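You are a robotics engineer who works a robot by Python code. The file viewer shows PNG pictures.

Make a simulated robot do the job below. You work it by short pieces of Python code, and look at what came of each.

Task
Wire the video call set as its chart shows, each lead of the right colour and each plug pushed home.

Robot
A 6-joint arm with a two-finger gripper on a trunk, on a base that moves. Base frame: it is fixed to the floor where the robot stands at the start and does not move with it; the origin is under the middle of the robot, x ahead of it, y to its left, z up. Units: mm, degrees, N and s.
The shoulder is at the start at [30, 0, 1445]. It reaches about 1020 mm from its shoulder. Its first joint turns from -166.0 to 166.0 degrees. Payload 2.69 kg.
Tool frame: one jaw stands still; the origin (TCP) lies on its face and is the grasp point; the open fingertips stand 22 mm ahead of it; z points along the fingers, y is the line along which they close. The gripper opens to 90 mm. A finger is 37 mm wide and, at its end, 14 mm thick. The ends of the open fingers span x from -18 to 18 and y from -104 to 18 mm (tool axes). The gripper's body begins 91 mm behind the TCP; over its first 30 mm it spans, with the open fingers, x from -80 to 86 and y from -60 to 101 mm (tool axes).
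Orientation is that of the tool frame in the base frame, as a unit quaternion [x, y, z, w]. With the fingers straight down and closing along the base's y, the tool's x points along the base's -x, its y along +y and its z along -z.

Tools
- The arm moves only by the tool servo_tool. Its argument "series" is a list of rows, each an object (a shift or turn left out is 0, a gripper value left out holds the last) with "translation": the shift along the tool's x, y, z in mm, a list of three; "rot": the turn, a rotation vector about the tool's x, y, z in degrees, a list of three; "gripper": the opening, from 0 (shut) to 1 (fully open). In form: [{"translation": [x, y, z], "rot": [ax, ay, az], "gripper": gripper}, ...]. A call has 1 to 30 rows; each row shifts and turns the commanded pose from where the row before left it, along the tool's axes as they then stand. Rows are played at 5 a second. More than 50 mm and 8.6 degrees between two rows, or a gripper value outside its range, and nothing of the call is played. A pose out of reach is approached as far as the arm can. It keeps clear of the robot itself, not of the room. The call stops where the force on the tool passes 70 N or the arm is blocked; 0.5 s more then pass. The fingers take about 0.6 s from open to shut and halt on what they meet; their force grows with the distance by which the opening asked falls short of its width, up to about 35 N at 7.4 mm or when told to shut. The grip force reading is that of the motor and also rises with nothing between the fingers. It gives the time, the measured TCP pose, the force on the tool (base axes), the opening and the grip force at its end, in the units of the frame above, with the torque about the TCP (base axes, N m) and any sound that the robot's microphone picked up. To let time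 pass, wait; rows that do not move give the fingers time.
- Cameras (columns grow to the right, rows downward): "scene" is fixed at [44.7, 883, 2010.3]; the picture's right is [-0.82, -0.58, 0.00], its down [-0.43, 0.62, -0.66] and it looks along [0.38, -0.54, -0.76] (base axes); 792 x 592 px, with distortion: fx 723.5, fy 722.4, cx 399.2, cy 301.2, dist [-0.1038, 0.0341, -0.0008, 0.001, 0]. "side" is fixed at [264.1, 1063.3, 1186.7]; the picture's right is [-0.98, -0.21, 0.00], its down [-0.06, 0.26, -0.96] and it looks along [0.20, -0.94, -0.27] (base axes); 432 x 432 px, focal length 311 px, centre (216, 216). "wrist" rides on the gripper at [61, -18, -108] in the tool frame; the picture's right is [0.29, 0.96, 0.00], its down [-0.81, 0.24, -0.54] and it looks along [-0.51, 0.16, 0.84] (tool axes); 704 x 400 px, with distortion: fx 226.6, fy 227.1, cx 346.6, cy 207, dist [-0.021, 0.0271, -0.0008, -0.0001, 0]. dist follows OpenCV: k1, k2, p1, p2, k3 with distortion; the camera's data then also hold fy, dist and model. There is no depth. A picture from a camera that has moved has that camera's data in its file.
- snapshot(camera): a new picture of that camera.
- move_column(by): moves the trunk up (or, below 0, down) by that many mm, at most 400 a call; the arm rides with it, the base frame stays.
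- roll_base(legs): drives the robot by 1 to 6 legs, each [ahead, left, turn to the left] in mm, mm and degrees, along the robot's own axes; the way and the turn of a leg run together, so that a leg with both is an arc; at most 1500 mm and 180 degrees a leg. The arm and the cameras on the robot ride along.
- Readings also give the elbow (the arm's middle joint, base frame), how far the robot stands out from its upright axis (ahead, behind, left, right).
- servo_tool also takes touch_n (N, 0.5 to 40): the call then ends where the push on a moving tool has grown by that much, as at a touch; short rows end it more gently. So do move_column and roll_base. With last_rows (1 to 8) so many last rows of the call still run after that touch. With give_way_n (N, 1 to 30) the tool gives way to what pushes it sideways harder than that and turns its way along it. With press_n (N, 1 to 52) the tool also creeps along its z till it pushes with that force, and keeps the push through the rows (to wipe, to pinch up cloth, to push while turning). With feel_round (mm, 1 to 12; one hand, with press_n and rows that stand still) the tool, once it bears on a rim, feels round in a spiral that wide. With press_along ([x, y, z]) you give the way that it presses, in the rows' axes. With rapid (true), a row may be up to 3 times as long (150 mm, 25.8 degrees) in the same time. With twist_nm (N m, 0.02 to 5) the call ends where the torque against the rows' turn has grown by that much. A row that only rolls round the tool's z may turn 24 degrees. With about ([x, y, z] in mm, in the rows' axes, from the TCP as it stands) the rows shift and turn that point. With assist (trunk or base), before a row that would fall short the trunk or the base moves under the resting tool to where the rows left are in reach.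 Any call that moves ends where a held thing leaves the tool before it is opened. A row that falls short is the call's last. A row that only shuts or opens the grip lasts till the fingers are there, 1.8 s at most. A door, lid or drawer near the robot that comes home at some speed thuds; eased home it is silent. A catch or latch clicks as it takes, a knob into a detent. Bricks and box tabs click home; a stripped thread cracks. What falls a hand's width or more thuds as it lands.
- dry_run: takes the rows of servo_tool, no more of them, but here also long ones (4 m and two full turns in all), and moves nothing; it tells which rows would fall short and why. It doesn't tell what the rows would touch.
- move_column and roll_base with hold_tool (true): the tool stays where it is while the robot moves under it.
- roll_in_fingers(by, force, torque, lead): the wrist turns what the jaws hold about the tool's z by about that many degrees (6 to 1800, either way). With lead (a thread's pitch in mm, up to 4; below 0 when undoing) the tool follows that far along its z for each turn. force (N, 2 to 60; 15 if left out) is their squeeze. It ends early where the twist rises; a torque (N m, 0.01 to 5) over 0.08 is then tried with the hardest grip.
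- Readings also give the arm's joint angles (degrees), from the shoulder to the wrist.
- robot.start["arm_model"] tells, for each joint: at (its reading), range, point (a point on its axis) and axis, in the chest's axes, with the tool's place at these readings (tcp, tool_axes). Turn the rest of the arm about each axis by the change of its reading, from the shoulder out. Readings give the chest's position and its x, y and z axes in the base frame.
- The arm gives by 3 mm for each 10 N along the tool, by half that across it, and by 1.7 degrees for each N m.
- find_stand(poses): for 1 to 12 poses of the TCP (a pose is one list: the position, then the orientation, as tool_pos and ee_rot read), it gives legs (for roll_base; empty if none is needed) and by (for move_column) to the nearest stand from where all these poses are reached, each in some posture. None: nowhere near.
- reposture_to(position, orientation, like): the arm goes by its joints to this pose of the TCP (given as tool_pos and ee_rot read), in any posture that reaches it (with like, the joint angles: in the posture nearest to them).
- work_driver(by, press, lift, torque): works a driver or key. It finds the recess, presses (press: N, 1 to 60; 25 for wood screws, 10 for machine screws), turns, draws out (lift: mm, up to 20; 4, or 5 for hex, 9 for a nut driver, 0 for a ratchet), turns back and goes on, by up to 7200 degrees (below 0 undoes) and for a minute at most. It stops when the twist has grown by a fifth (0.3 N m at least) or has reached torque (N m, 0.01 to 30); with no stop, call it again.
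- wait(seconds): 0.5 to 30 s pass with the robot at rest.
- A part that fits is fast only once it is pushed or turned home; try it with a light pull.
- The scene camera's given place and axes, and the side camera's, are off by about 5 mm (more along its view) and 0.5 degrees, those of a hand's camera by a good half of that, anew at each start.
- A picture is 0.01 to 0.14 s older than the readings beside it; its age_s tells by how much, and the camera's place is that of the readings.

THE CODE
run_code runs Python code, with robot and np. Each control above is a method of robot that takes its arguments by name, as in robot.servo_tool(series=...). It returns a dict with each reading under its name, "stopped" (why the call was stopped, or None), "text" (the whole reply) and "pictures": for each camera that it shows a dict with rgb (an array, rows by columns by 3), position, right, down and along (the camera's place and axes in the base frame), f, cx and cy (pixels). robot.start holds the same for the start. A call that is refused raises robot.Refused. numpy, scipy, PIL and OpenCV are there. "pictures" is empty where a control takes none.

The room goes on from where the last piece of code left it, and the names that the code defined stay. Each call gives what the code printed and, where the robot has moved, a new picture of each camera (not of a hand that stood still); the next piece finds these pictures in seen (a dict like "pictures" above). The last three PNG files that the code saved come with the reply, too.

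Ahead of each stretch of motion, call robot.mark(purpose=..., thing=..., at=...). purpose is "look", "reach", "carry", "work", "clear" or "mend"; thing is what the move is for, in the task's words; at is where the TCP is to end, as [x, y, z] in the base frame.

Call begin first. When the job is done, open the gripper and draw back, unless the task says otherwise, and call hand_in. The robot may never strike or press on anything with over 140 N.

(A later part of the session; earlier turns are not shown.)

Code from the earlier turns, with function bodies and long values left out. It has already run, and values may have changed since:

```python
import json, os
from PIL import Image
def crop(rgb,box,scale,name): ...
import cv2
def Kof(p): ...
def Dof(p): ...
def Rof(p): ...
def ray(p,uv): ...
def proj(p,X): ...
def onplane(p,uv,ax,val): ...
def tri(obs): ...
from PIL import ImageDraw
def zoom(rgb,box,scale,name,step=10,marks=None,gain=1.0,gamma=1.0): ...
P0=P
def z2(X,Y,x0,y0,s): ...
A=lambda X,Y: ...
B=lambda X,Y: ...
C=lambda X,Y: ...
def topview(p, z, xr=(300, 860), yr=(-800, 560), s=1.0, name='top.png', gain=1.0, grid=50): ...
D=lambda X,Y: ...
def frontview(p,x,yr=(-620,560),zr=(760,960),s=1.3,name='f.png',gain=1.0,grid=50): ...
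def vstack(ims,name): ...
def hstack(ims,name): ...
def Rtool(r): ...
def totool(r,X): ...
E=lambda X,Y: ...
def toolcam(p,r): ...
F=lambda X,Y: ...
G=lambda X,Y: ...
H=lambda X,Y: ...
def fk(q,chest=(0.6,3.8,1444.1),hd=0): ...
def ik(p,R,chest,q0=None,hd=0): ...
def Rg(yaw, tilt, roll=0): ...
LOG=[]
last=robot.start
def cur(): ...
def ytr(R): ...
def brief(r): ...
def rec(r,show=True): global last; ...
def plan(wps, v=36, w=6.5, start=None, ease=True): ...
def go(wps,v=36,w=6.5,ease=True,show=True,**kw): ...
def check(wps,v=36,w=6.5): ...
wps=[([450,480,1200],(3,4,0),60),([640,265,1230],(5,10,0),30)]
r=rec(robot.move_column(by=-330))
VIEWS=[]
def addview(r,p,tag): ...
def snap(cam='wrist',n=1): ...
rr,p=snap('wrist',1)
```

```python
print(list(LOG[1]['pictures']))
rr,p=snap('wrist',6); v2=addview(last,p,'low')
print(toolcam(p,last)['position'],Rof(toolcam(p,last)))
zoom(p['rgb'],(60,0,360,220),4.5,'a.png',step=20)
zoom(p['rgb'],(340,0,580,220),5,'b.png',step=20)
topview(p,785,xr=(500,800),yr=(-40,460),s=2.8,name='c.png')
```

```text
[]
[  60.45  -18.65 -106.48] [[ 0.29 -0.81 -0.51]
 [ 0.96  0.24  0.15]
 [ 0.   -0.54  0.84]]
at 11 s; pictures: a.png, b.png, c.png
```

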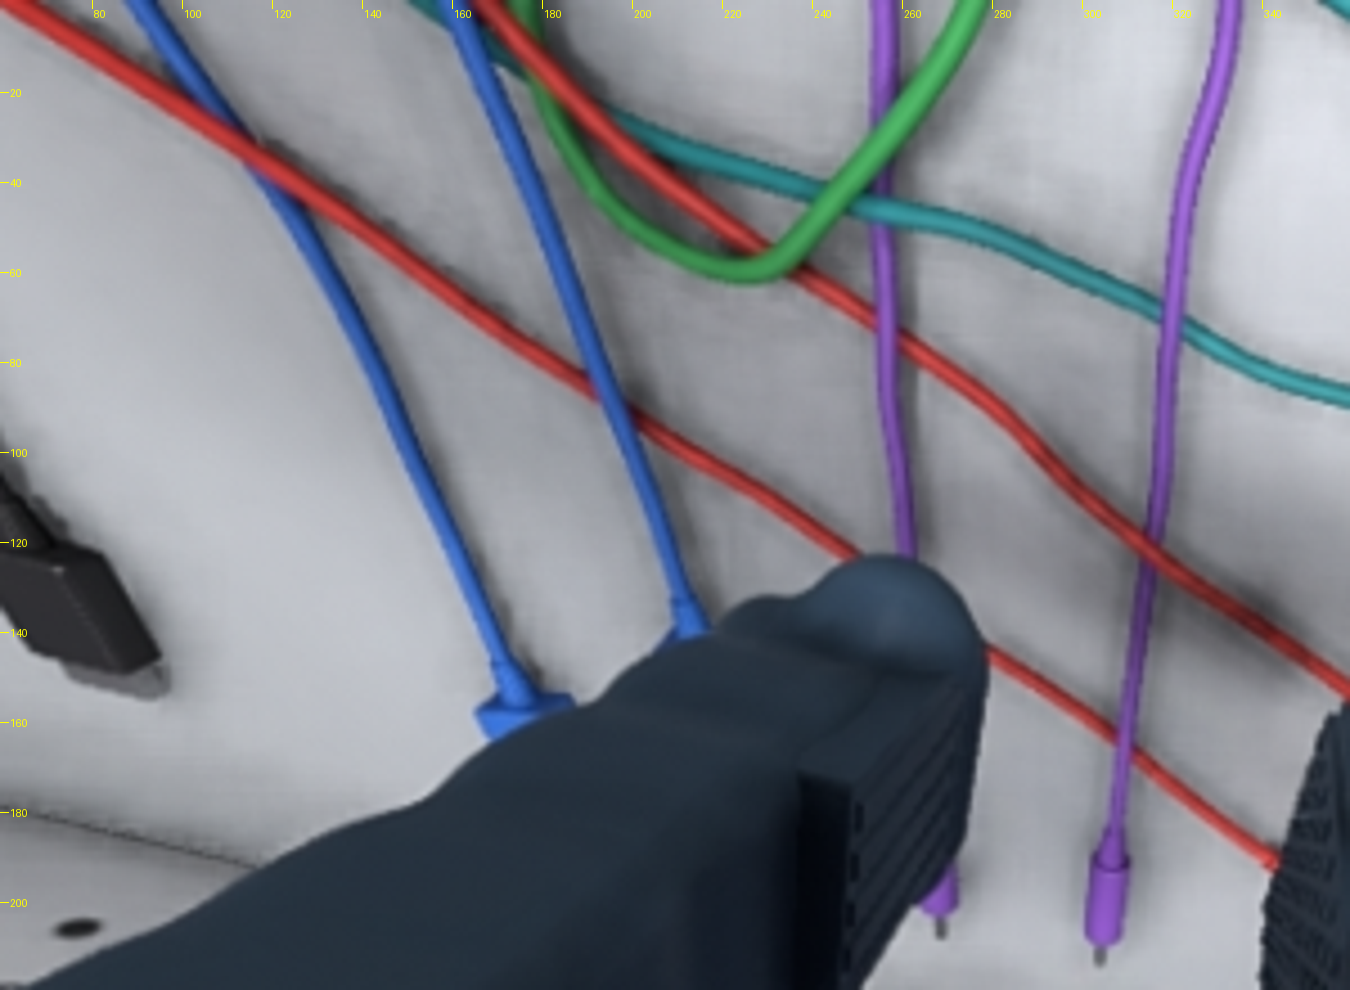

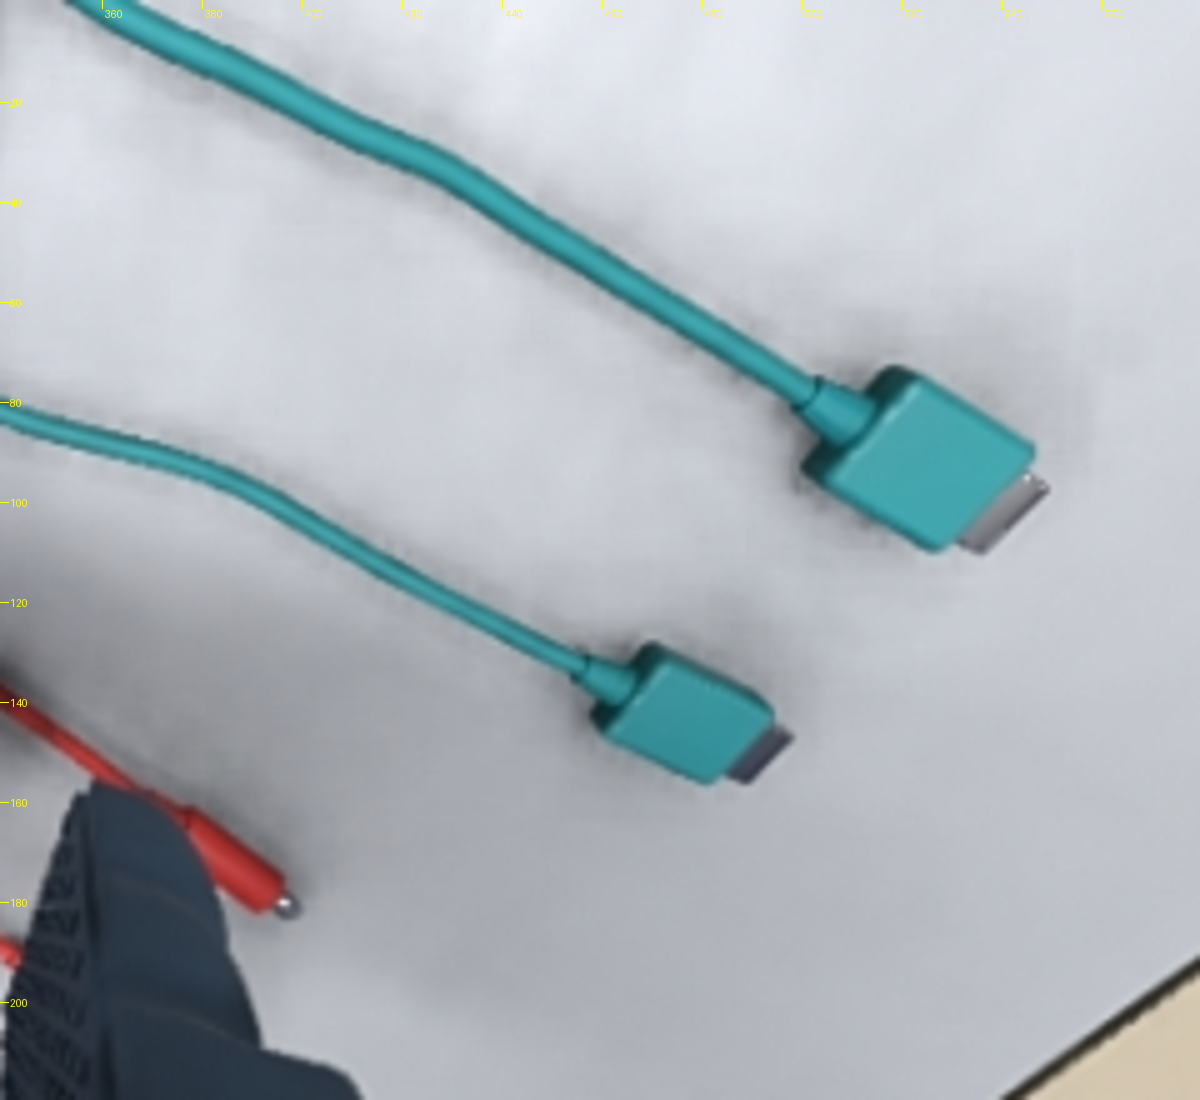

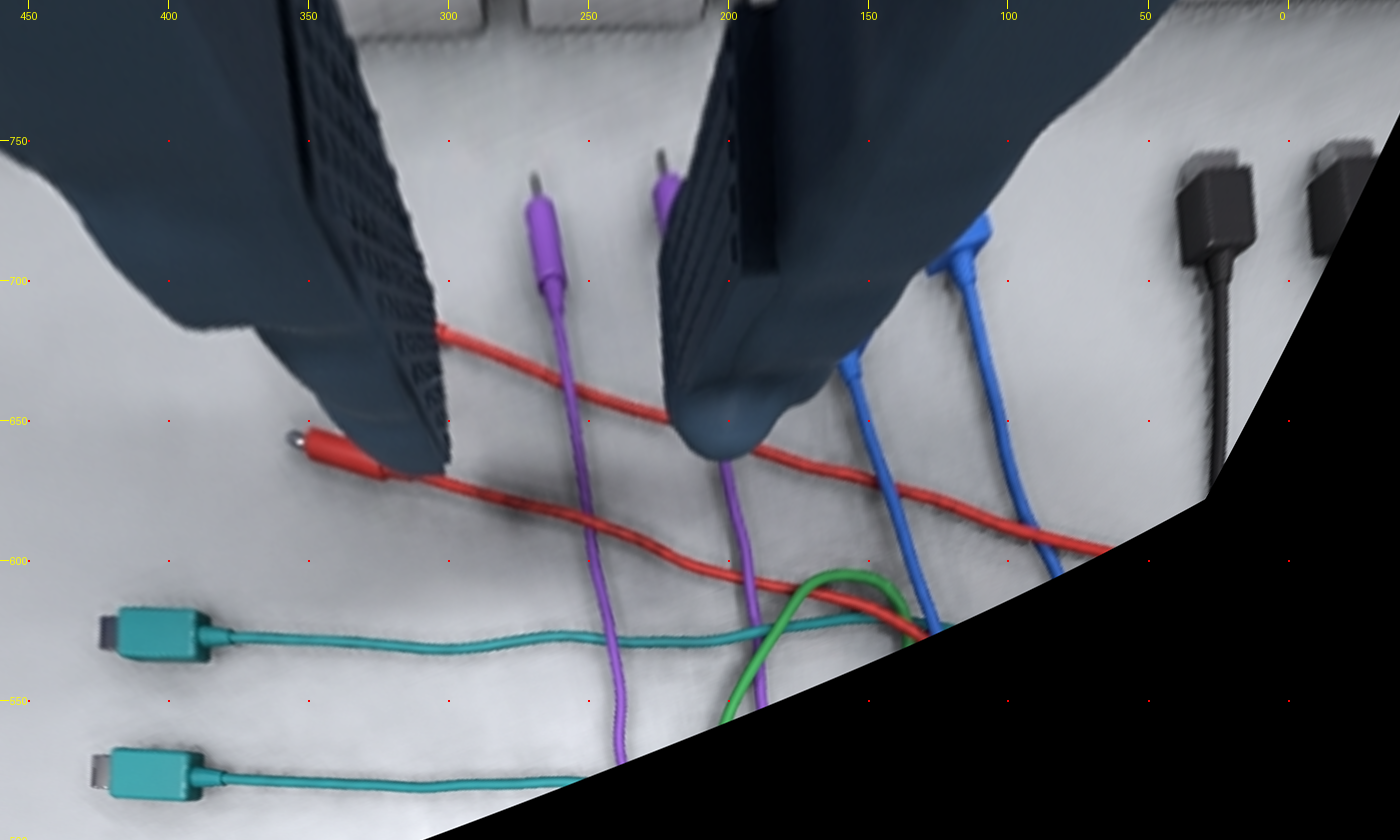

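```python
def tiles(rgb,cs,h=14,s=12,gamma=0.8):
    out=[]
    for (u,v) in cs:
        a=(255*(rgb/255.)**gamma).astype(np.uint8)
        out.append(Image.fromarray(a).crop((u-h,v-h,u+h,v+h)).resize((2*h*s,2*h*s),Image.LANCZOS))
    return out
def grid(ims,n,name):
    w,h=ims[0].size; o=Image.new('RGB',(w*n,h*((len(ims)+n-1)//n)))
    for i,m in enumerate(ims): o.paste(m,((i%n)*w,(i//n)*h))
    o.save(name)
grid(tiles(v2['rgb'],[(115,35),(196,90),(232,58),(252,40),(256,74),(320,71),(315,122),(309,165),(180,15),(165,14),(196,28),(256,30)]),4,'a.png')
rr,ps=snap('scene',8)
zoom(ps['rgb'],(360,310,455,415),13,'b.png')
zoom(P0['scene']['rgb'],(470,200,595,275),11,'c.png',gain=1.3)
```

```text
at 11 s; pictures: a.png, b.png, c.png
```

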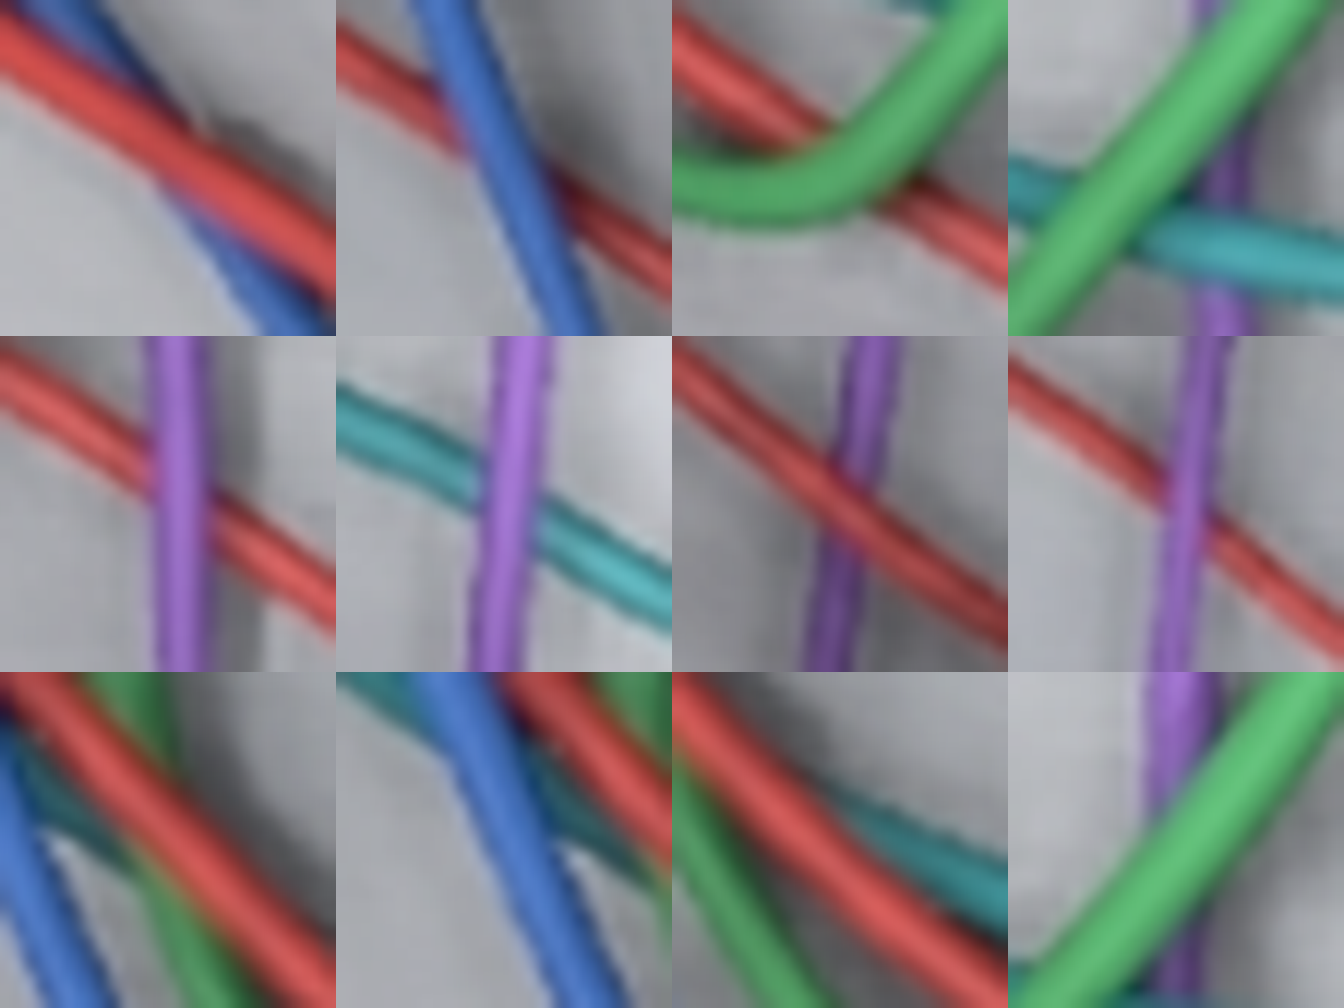

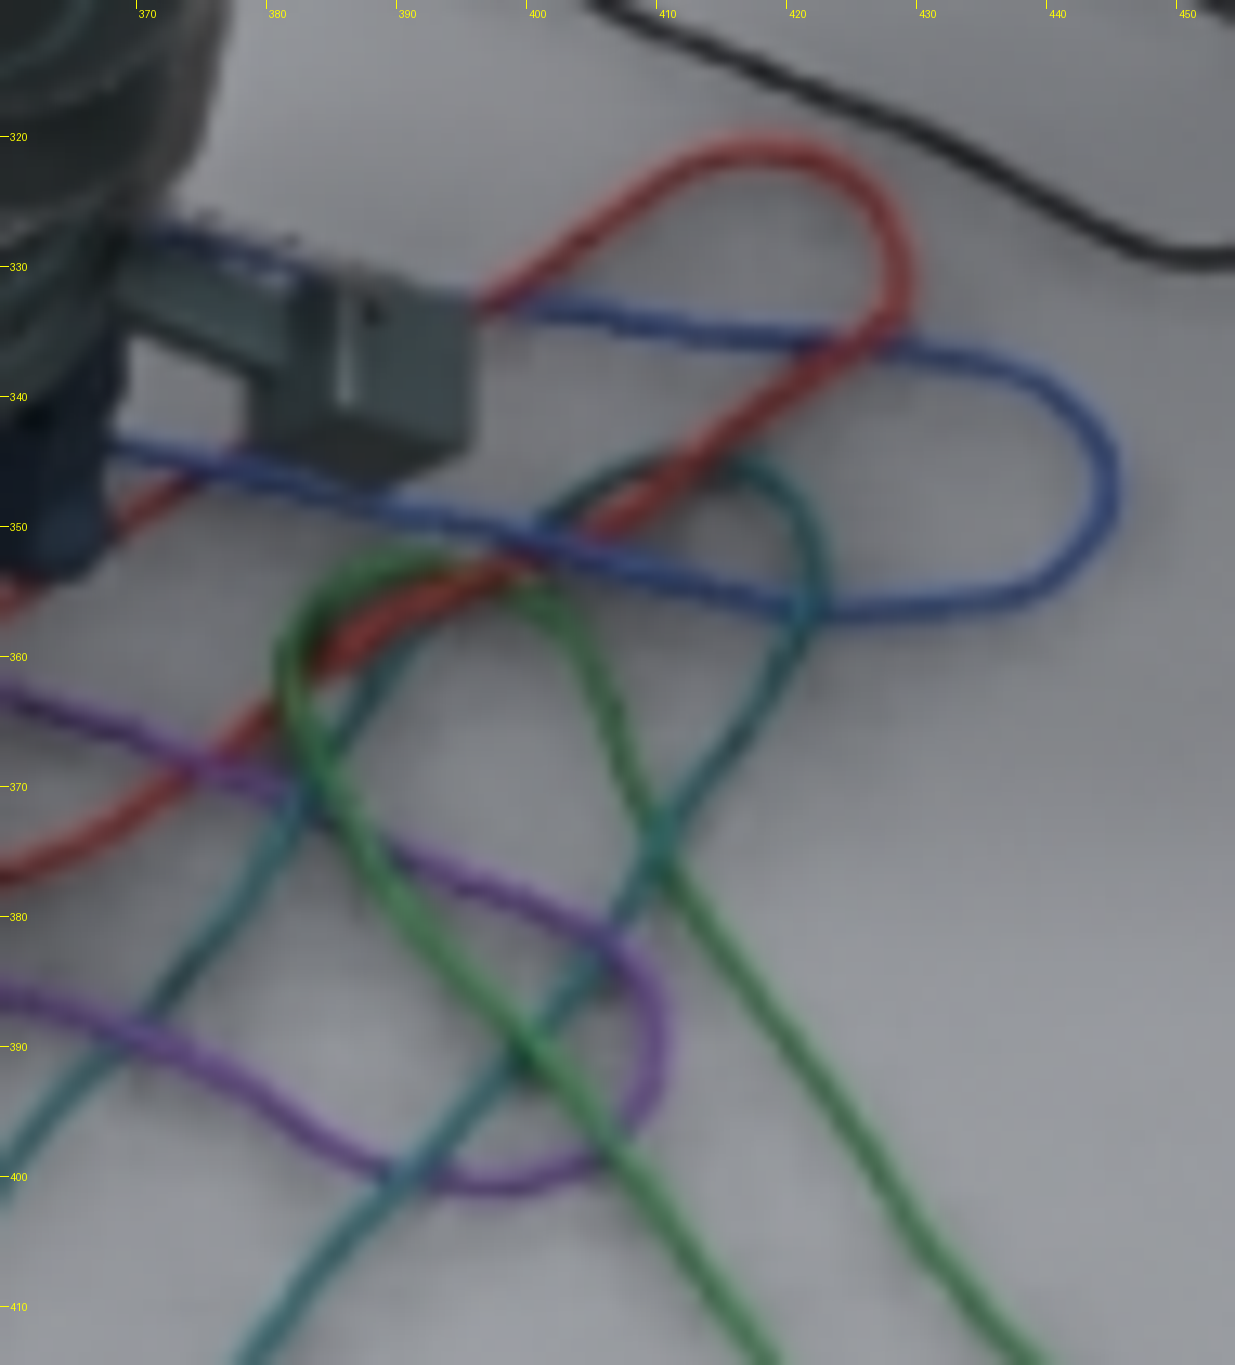

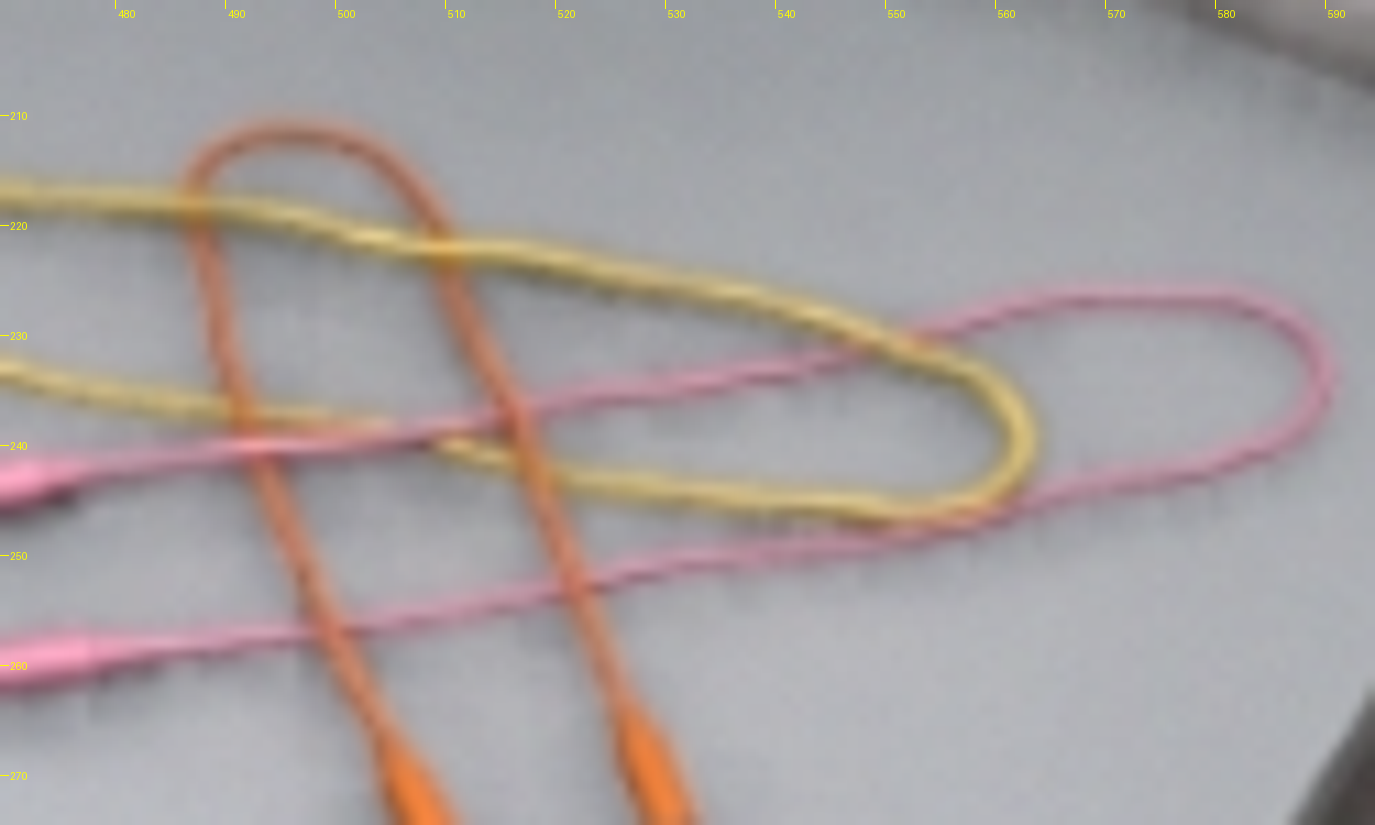

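```python
def sideproj(v,xv=18,yr=(-120,50),zr=(-110,45),s=6,gamma=0.45):
    ys=np.arange(yr[0],yr[1],1/s); zs=np.arange(zr[0],zr[1],1/s)
    Y,Z=np.meshgrid(ys,zs); W=np.stack([np.full_like(Y,xv),Y,Z],-1)
    c=dict(WT); uv=proj(c,W).astype(np.float32)
    im=cv2.remap(v['rgb'],uv[...,0],uv[...,1],cv2.INTER_CUBIC)
    im=Image.fromarray((255*(im/255.)**gamma).astype(np.uint8)); d=ImageDraw.Draw(im)
    for y in range(yr[0],yr[1],10):
        d.text(((y-yr[0])*s,0),str(y),fill=(255,255,0))
        for z in range(zr[0],zr[1],10): d.ellipse([((y-yr[0])*s-1,(z-zr[0])*s-1),((y-yr[0])*s+1,(z-zr[0])*s+1)],fill=(255,0,0))
    for z in range(zr[0],zr[1],10): d.text((0,(z-zr[0])*s),str(z),fill=(255,255,0))
    return im
WT={k:v for k,v in toolcam(v2,last).items() if k in('position','right','down','along','f','fy','cx','cy','dist')}
WT['position']=np.array([61.,-18.5,-107.3])
sideproj(v2).save('a.png'); sideproj(VIEWS[0]).save('b.png')
rr,pd=snap('side',8); zoom(pd['rgb'],(120,150,210,255),11,'c.png',gamma=0.6)
```

```text
at 11 s; pictures: a.png, b.png, c.png
```

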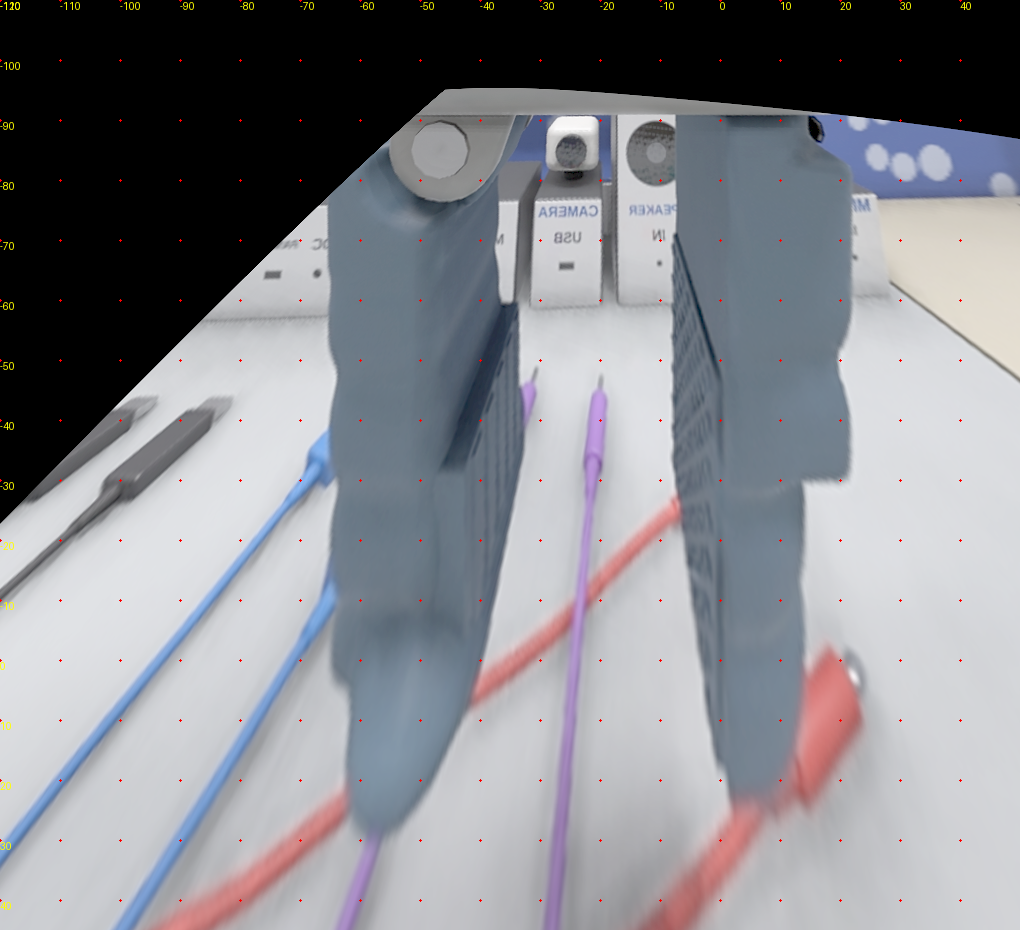

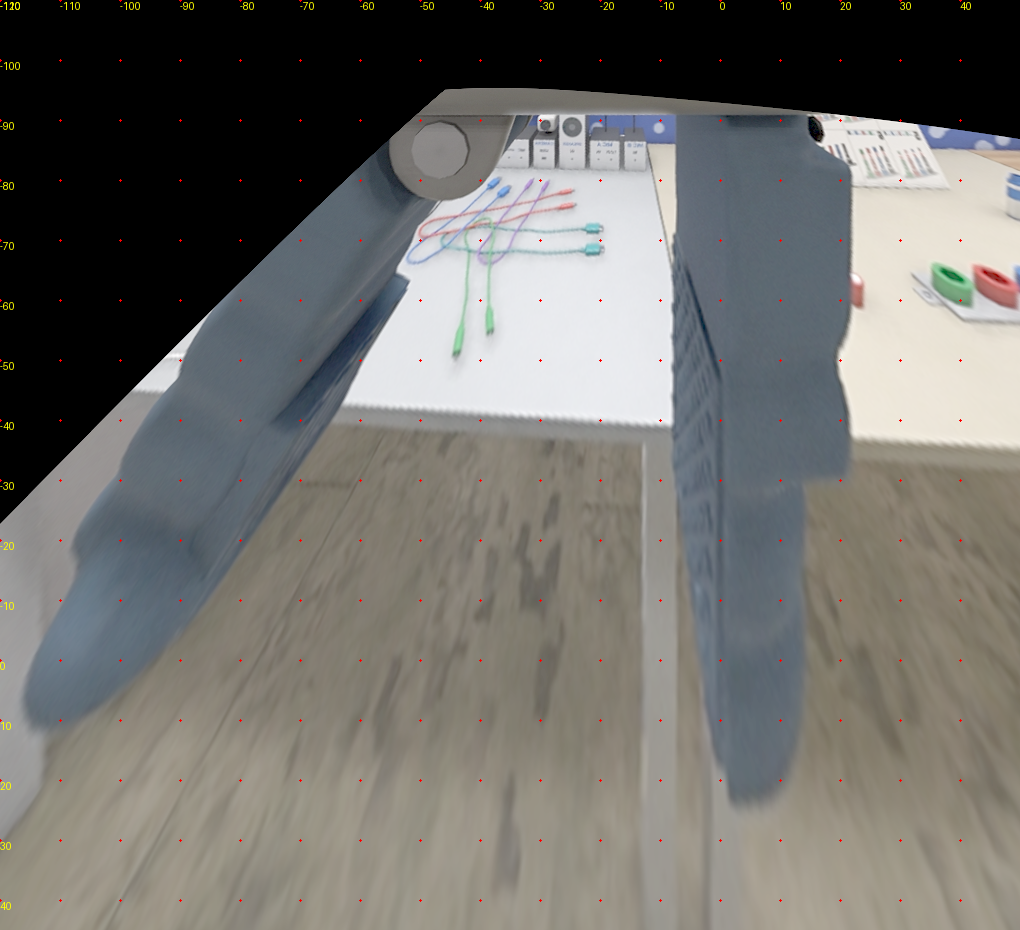

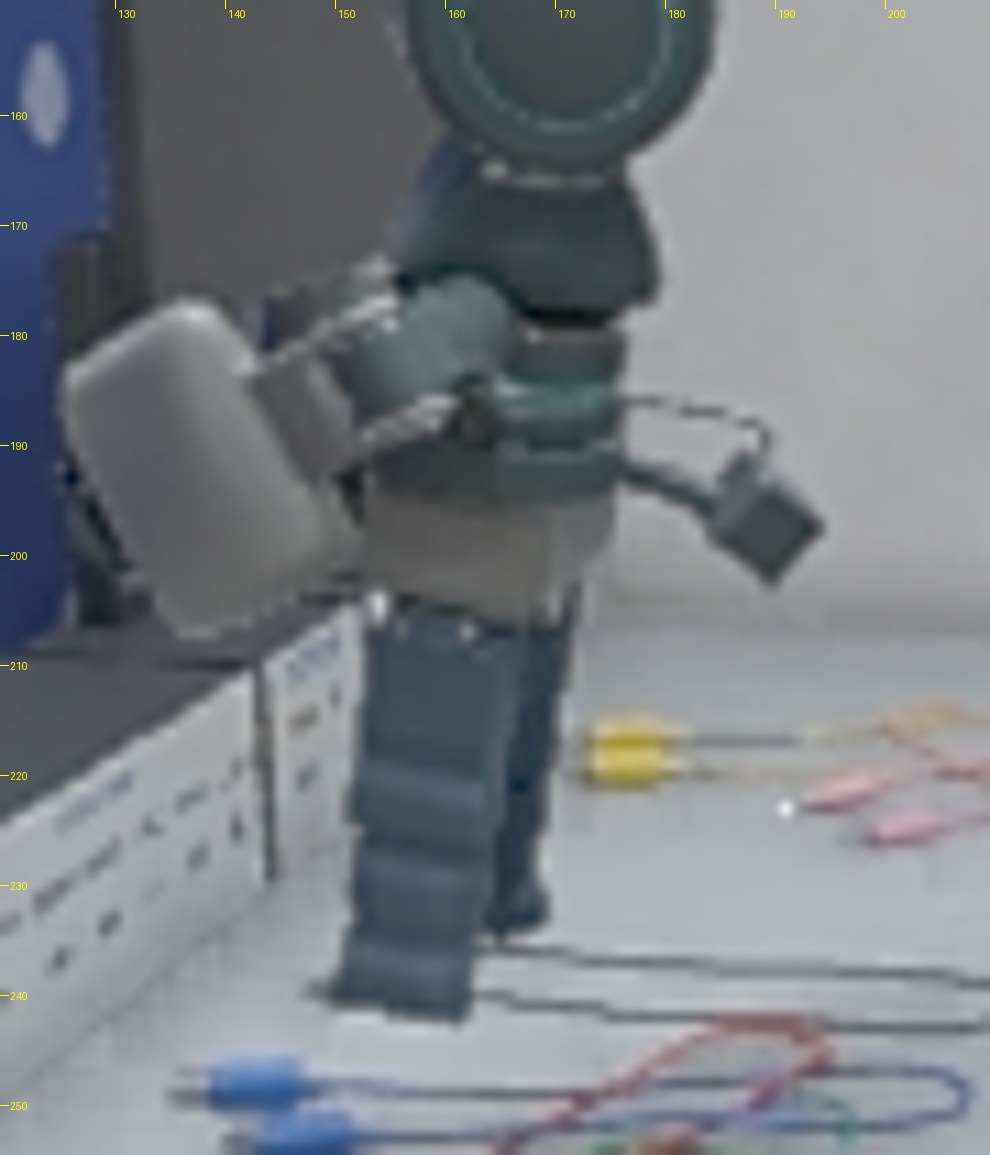

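```python
cs=toolcam(pd,last); print(cs['position'])
S=lambda X,Y:z2(X,Y,120,150,11)
for n,pt,yy in [('fixL',S(335,1003),7),('fixR',S(468,1022),7),('mvR',S(548,915),-50),('mvB',S(520,935),-50),('mvB2',S(485,935),-50),('mvside',S(548,830),-45),('mvside',S(575,620),-45),('gr_corner',S(65,375),85),('gr_bot',S(200,638),85),('gr_top',S(195,300),85),('gr_bot2',S(165,625),85),('gr_bot3',S(360,550),85),('bodyL',S(362,590),20),('wristL',S(385,255),0),('wristL2',S(405,30),0),('camB',S(772,585),-18),('camR',S(825,525),-18)]:
    print(n,onplane(cs,np.array(pt),1,yy))
zoom(v2['rgb'],(200,110,300,240),10,'a.png',gamma=0.4)
zoom(VIEWS[0]['rgb'],(40,80,180,230),8,'b.png',gamma=0.4)
rr,ps=snap('scene',8); zoom(ps['rgb'],(280,300,400,390),10,'c.png',gamma=0.5)
```

```text
[ 213.25  806.25 -326.4 ]
fixL [-21.67   7.    21.45]
fixR [13.48  7.   18.75]
mvR [ 17.11 -50.     7.74]
mvB [ 10.23 -50.    15.13]
mvB2 [  0.64 -50.    17.28]
mvside [ 15.01 -45.   -17.99]
mvside [ 14.33 -45.   -76.83]
gr_corner [ -77.27   85.   -146.52]
gr_bot [-40.09  85.   -92.81]
gr_top [ -49.44   85.   -169.08]
gr_bot2 [-48.51  85.   -94.12]
gr_bot3 [  -5.79   85.   -120.71]
bodyL [-23.83  20.   -92.34]
wristL [ -34.26    0.   -170.86]
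wristL2 [ -35.98    0.   -225.23]
camB [  69.28  -18.   -104.24]
camR [  80.15  -18.   -122.21]
at 11 s; pictures: a.png, b.png, c.png
```

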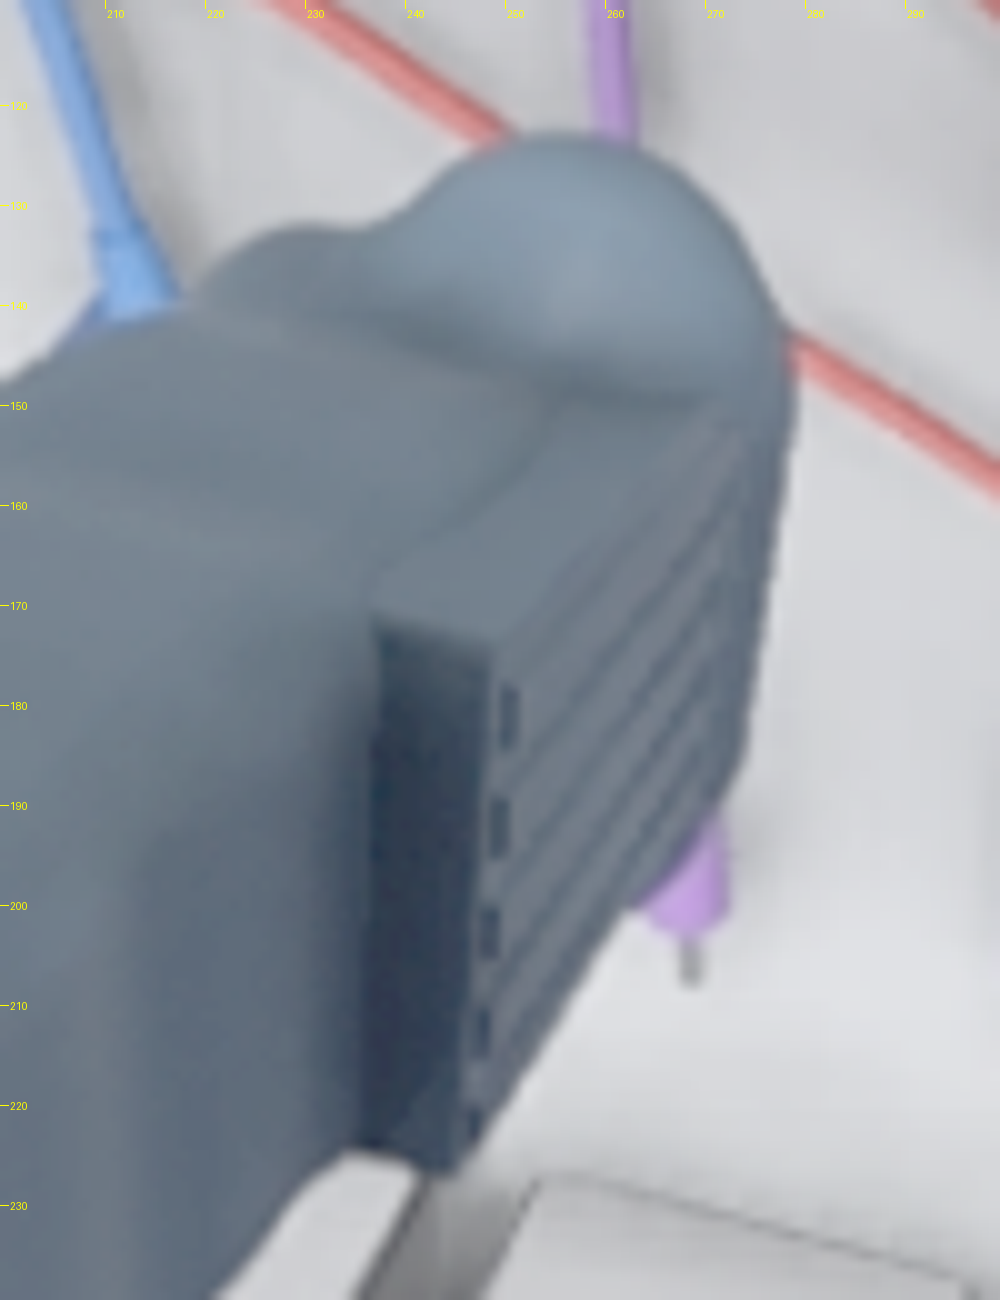

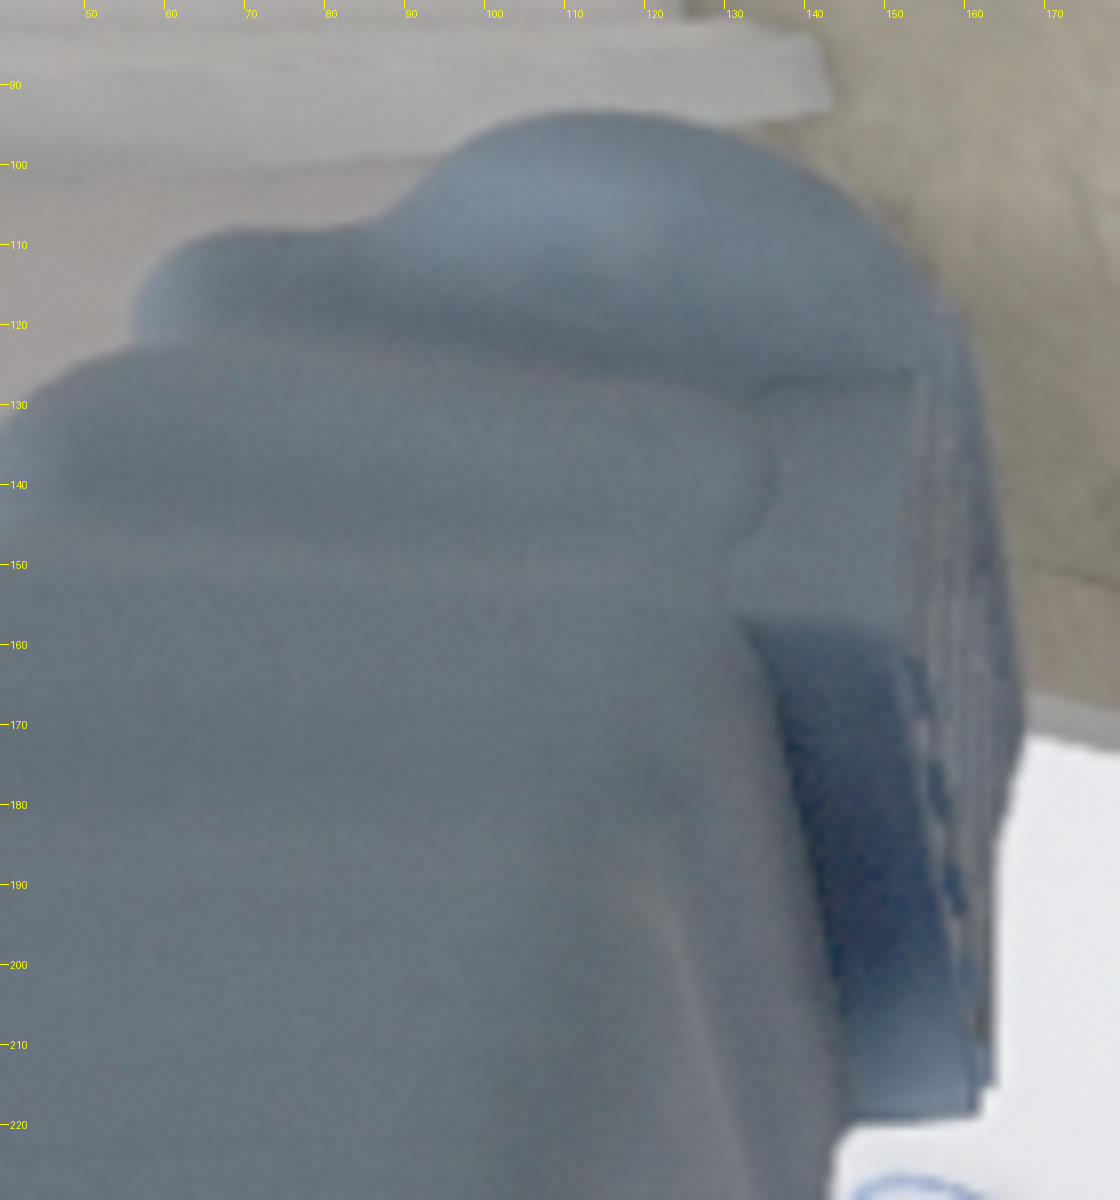

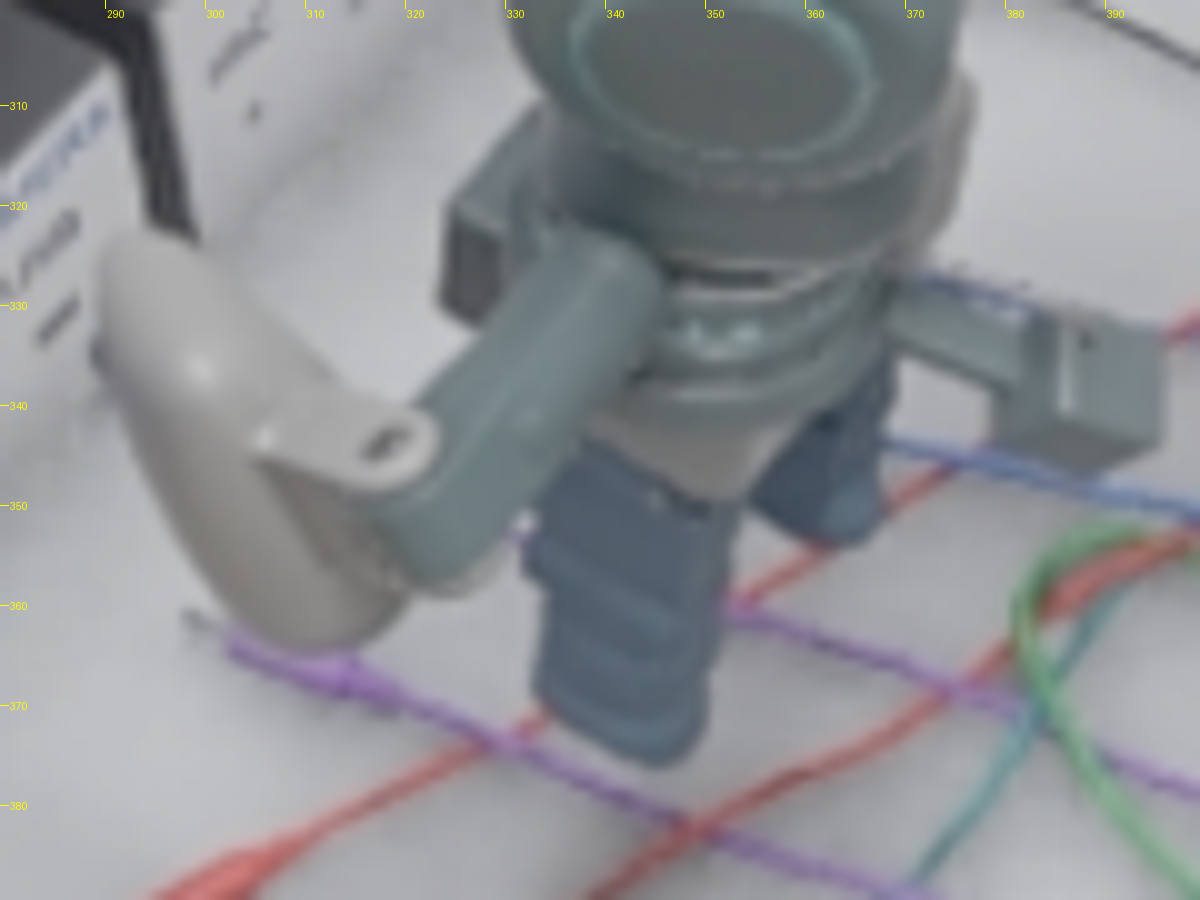

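```python
for n,uv,x in [('far tip',(273.6,185.5),-18),('far tip2',(270,191),-18),('far mid',(262,200),-18),('far rear',(246.5,224.5),-18),('near rear',(248.7,173.5),18),('near rear back',(236.5,170.5),18),('far rear back',(234.5,224),-18),('near front',(272.5,151.5),18),('sil',(278.7,150),18),('sil',(278.7,150),15),('top',(255,122.5),22),('top',(255,122.5),25),('l',(238,131.5),22),('r',(272,130),22),('r',(277,141),20)]:
    print(n,x,onplane(WT,np.array(uv,float),0,x))
print('open')
for n,uv,x in [('far tip',(167.3,171),-18),('far rear',(163.7,215),-18),('near rear',(152,159),18),('near front',(154,126),18),('sil',(161,123),18),('top',(115,93),22),('top',(115,93),25)]:
    print(n,x,onplane(WT,np.array(uv,float),0,x))
csn=toolcam(ps,last); T_=lambda X,Y:z2(X,Y,280,300,10)
print('scene: fixed tip',onplane(csn,np.array(T_(680,760)),1,7),onplane(csn,np.array(T_(545,705)),1,7),' moving',onplane(csn,np.array(T_(850,545)),1,-48),onplane(csn,np.array(T_(850,545)),1,-43),onplane(csn,np.array(T_(790,535)),1,-44))
```

```text
far tip -18 [-18.   -44.85  25.64]
far tip2 -18 [-18.   -45.03  17.99]
far mid -18 [-18.   -46.36   6.3 ]
far rear -18 [-18.   -46.54 -17.51]
near rear 18 [ 18.   -42.95 -31.09]
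near rear back 18 [ 18.   -47.23 -31.24]
far rear back -18 [-18.   -51.68 -19.1 ]
near front 18 [ 18.   -41.34  -5.48]
sil 18 [ 18.   -39.44  -1.71]
sil 15 [ 15.   -40.9    5.66]
top 22 [ 22.   -56.77  15.78]
top 25 [ 25.   -53.83   6.31]
l 22 [ 22.   -57.74  -3.63]
r 22 [ 22.   -46.87  11.88]
r 20 [ 20.   -41.98   3.93]
open
far tip -18 [ -18.   -100.89   11.69]
far rear -18 [-18.   -80.54 -23.61]
near rear 18 [ 18.   -70.59 -37.96]
near front 18 [ 18.   -86.08 -13.36]
sil 18 [ 18.   -86.59  -8.6 ]
top 22 [  22.   -107.21   -1.36]
top 25 [  25.   -100.39   -9.51]
scene: fixed tip [16.4   7.   26.01] [-13.77   7.    35.75]  moving [ 19.07 -48.    17.24] [ 21.08 -43.     8.61] [  7.94 -44.    19.01]
at 11 s; pictures: none, as the robot has not moved
```

```python
import glob
fs=sorted(glob.glob('pics/*'));print(fs)
print(open('pics/003_scene.json').read() if os.path.exists('pics/003_scene.json') else '')
```

```text
['pics/000_scene.json', 'pics/000_scene.png', 'pics/000_side.json', 'pics/000_side.png', 'pics/000_wrist.json', 'pics/000_wrist.png', 'pics/001_scene.json', 'pics/001_scene.png', 'pics/001_side.json', 'pics/001_side.png', 'pics/001_wrist.json', 'pics/001_wrist.png', 'pics/003_scene.json', 'pics/003_scene.png', 'pics/003_side.json', 'pics/003_side.png', 'pics/003_wrist.json', 'pics/003_wrist.png', 'pics/005_scene.json', 'pics/005_scene.png', 'pics/005_side.json', 'pics/005_side.png', 'pics/005_wrist.json', 'pics/005_wrist.png', 'pics/007_wrist.json', 'pics/007_wrist.png', 'pics/008_scene.json', 'pics/008_scene.png', 'pics/008_side.json', 'pics/008_side.png', 'pics/008_wrist.json', 'pics/008_wrist.png', 'pics/009_wrist.json', 'pics/009_wrist.png', 'pics/010_wrist.json', 'pics/010_wrist.png', 'pics/011_wrist.json', 'pics/011_wrist.png', 'pics/012_wrist.json',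 'pics/012_wrist.png', 'pics/013_wrist.json', 'pics/013_wrist.png', 'pics/014_wrist.json', 'pics/014_wrist.png', 'pics/015_scene.json', 'pics/015_scene.png', 'pics/016_scene.json', 'pics/016_scene.png', 'pics/017_scene.json', 'pics/017_scene.png', 'pics/018_scene.json', 'pics/018_scene.png', 'pics/019_scene.json', 'pics/019_scene.png', 'pics/020_scene.json', 'pics/020_scene.png', 'pics/021_scene.json', 'pics/021_scene.png', 'pics/022_scene.json', 'pics/022_scene.png', 'pics/023_side.json', 'pics/023_side.png', 'pics/024_side.json', 'pics/024_side.png', 'pics/025_side.json', 'pics/025_side.png', 'pics/026_side.json', 'pics/026_side.png', 'pics/027_side.json', 'pics/027_side.png', 'pics/028_side.json', 'pics/028_side.png', 'pics/029_side.json', 'pics/029_side.png', 'pics/030_side.json', 'pics/030_side.png', 'pics/031_scene.json', 'pics/031_scene.png', 'pics/032_scene.json', 'pics/032_scene.png', 'pics/033_scene.json', 'pics/033_scene.png', 'pics/034_scene.json', 'pics/034_scene.png', 'pics/035_scene.json', 'pics/035_scene.png', 'pics/036_scene.json', 'pics/036_scene.png', 'pics/037_scene.json', 'pics/037_scene.png', 'pics/038_scene.json', 'pics/038_scene.png']
{"position": [44.7, 883.0, 2010.3], "right": [-0.8176, -0.5758, 0.0], "down": [-0.435, 0.6176, -0.6552], "along": [0.3773, -0.5357, -0.7555], "f": 723.5, "cx": 399.2, "cy": 301.2, "fy": 722.4, "dist": [-0.1038, 0.0341, -0.0008, 0.001, 0], "model": "radial", "age_s": 0.067}
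at 11 s; pictures: none, as the robot has not moved
```

```python
def loadpic(n,cam):
    j=json.load(open(f'pics/{n:03d}_{cam}.json')); j={k:(np.array(v) if isinstance(v,list) else v) for k,v in j.items()}
    j['rgb']=np.array(Image.open(f'pics/{n:03d}_{cam}.png').convert('RGB')); return j
s5=loadpic(5,'scene'); d5=loadpic(5,'side'); d3=loadpic(3,'side'); s3=loadpic(3,'scene'); w3=loadpic(3,'wrist')
zoom(s5['rgb'],(250,90,400,265),7,'a.png',gamma=0.55)
zoom(d5['rgb'],(105,0,205,130),9,'b.png',gamma=0.55)
zoom(d3['rgb'],(285,0,425,200),6,'c.png',gamma=0.55)
```

```text
at 11 s; pictures: a.png, b.png, c.png
```

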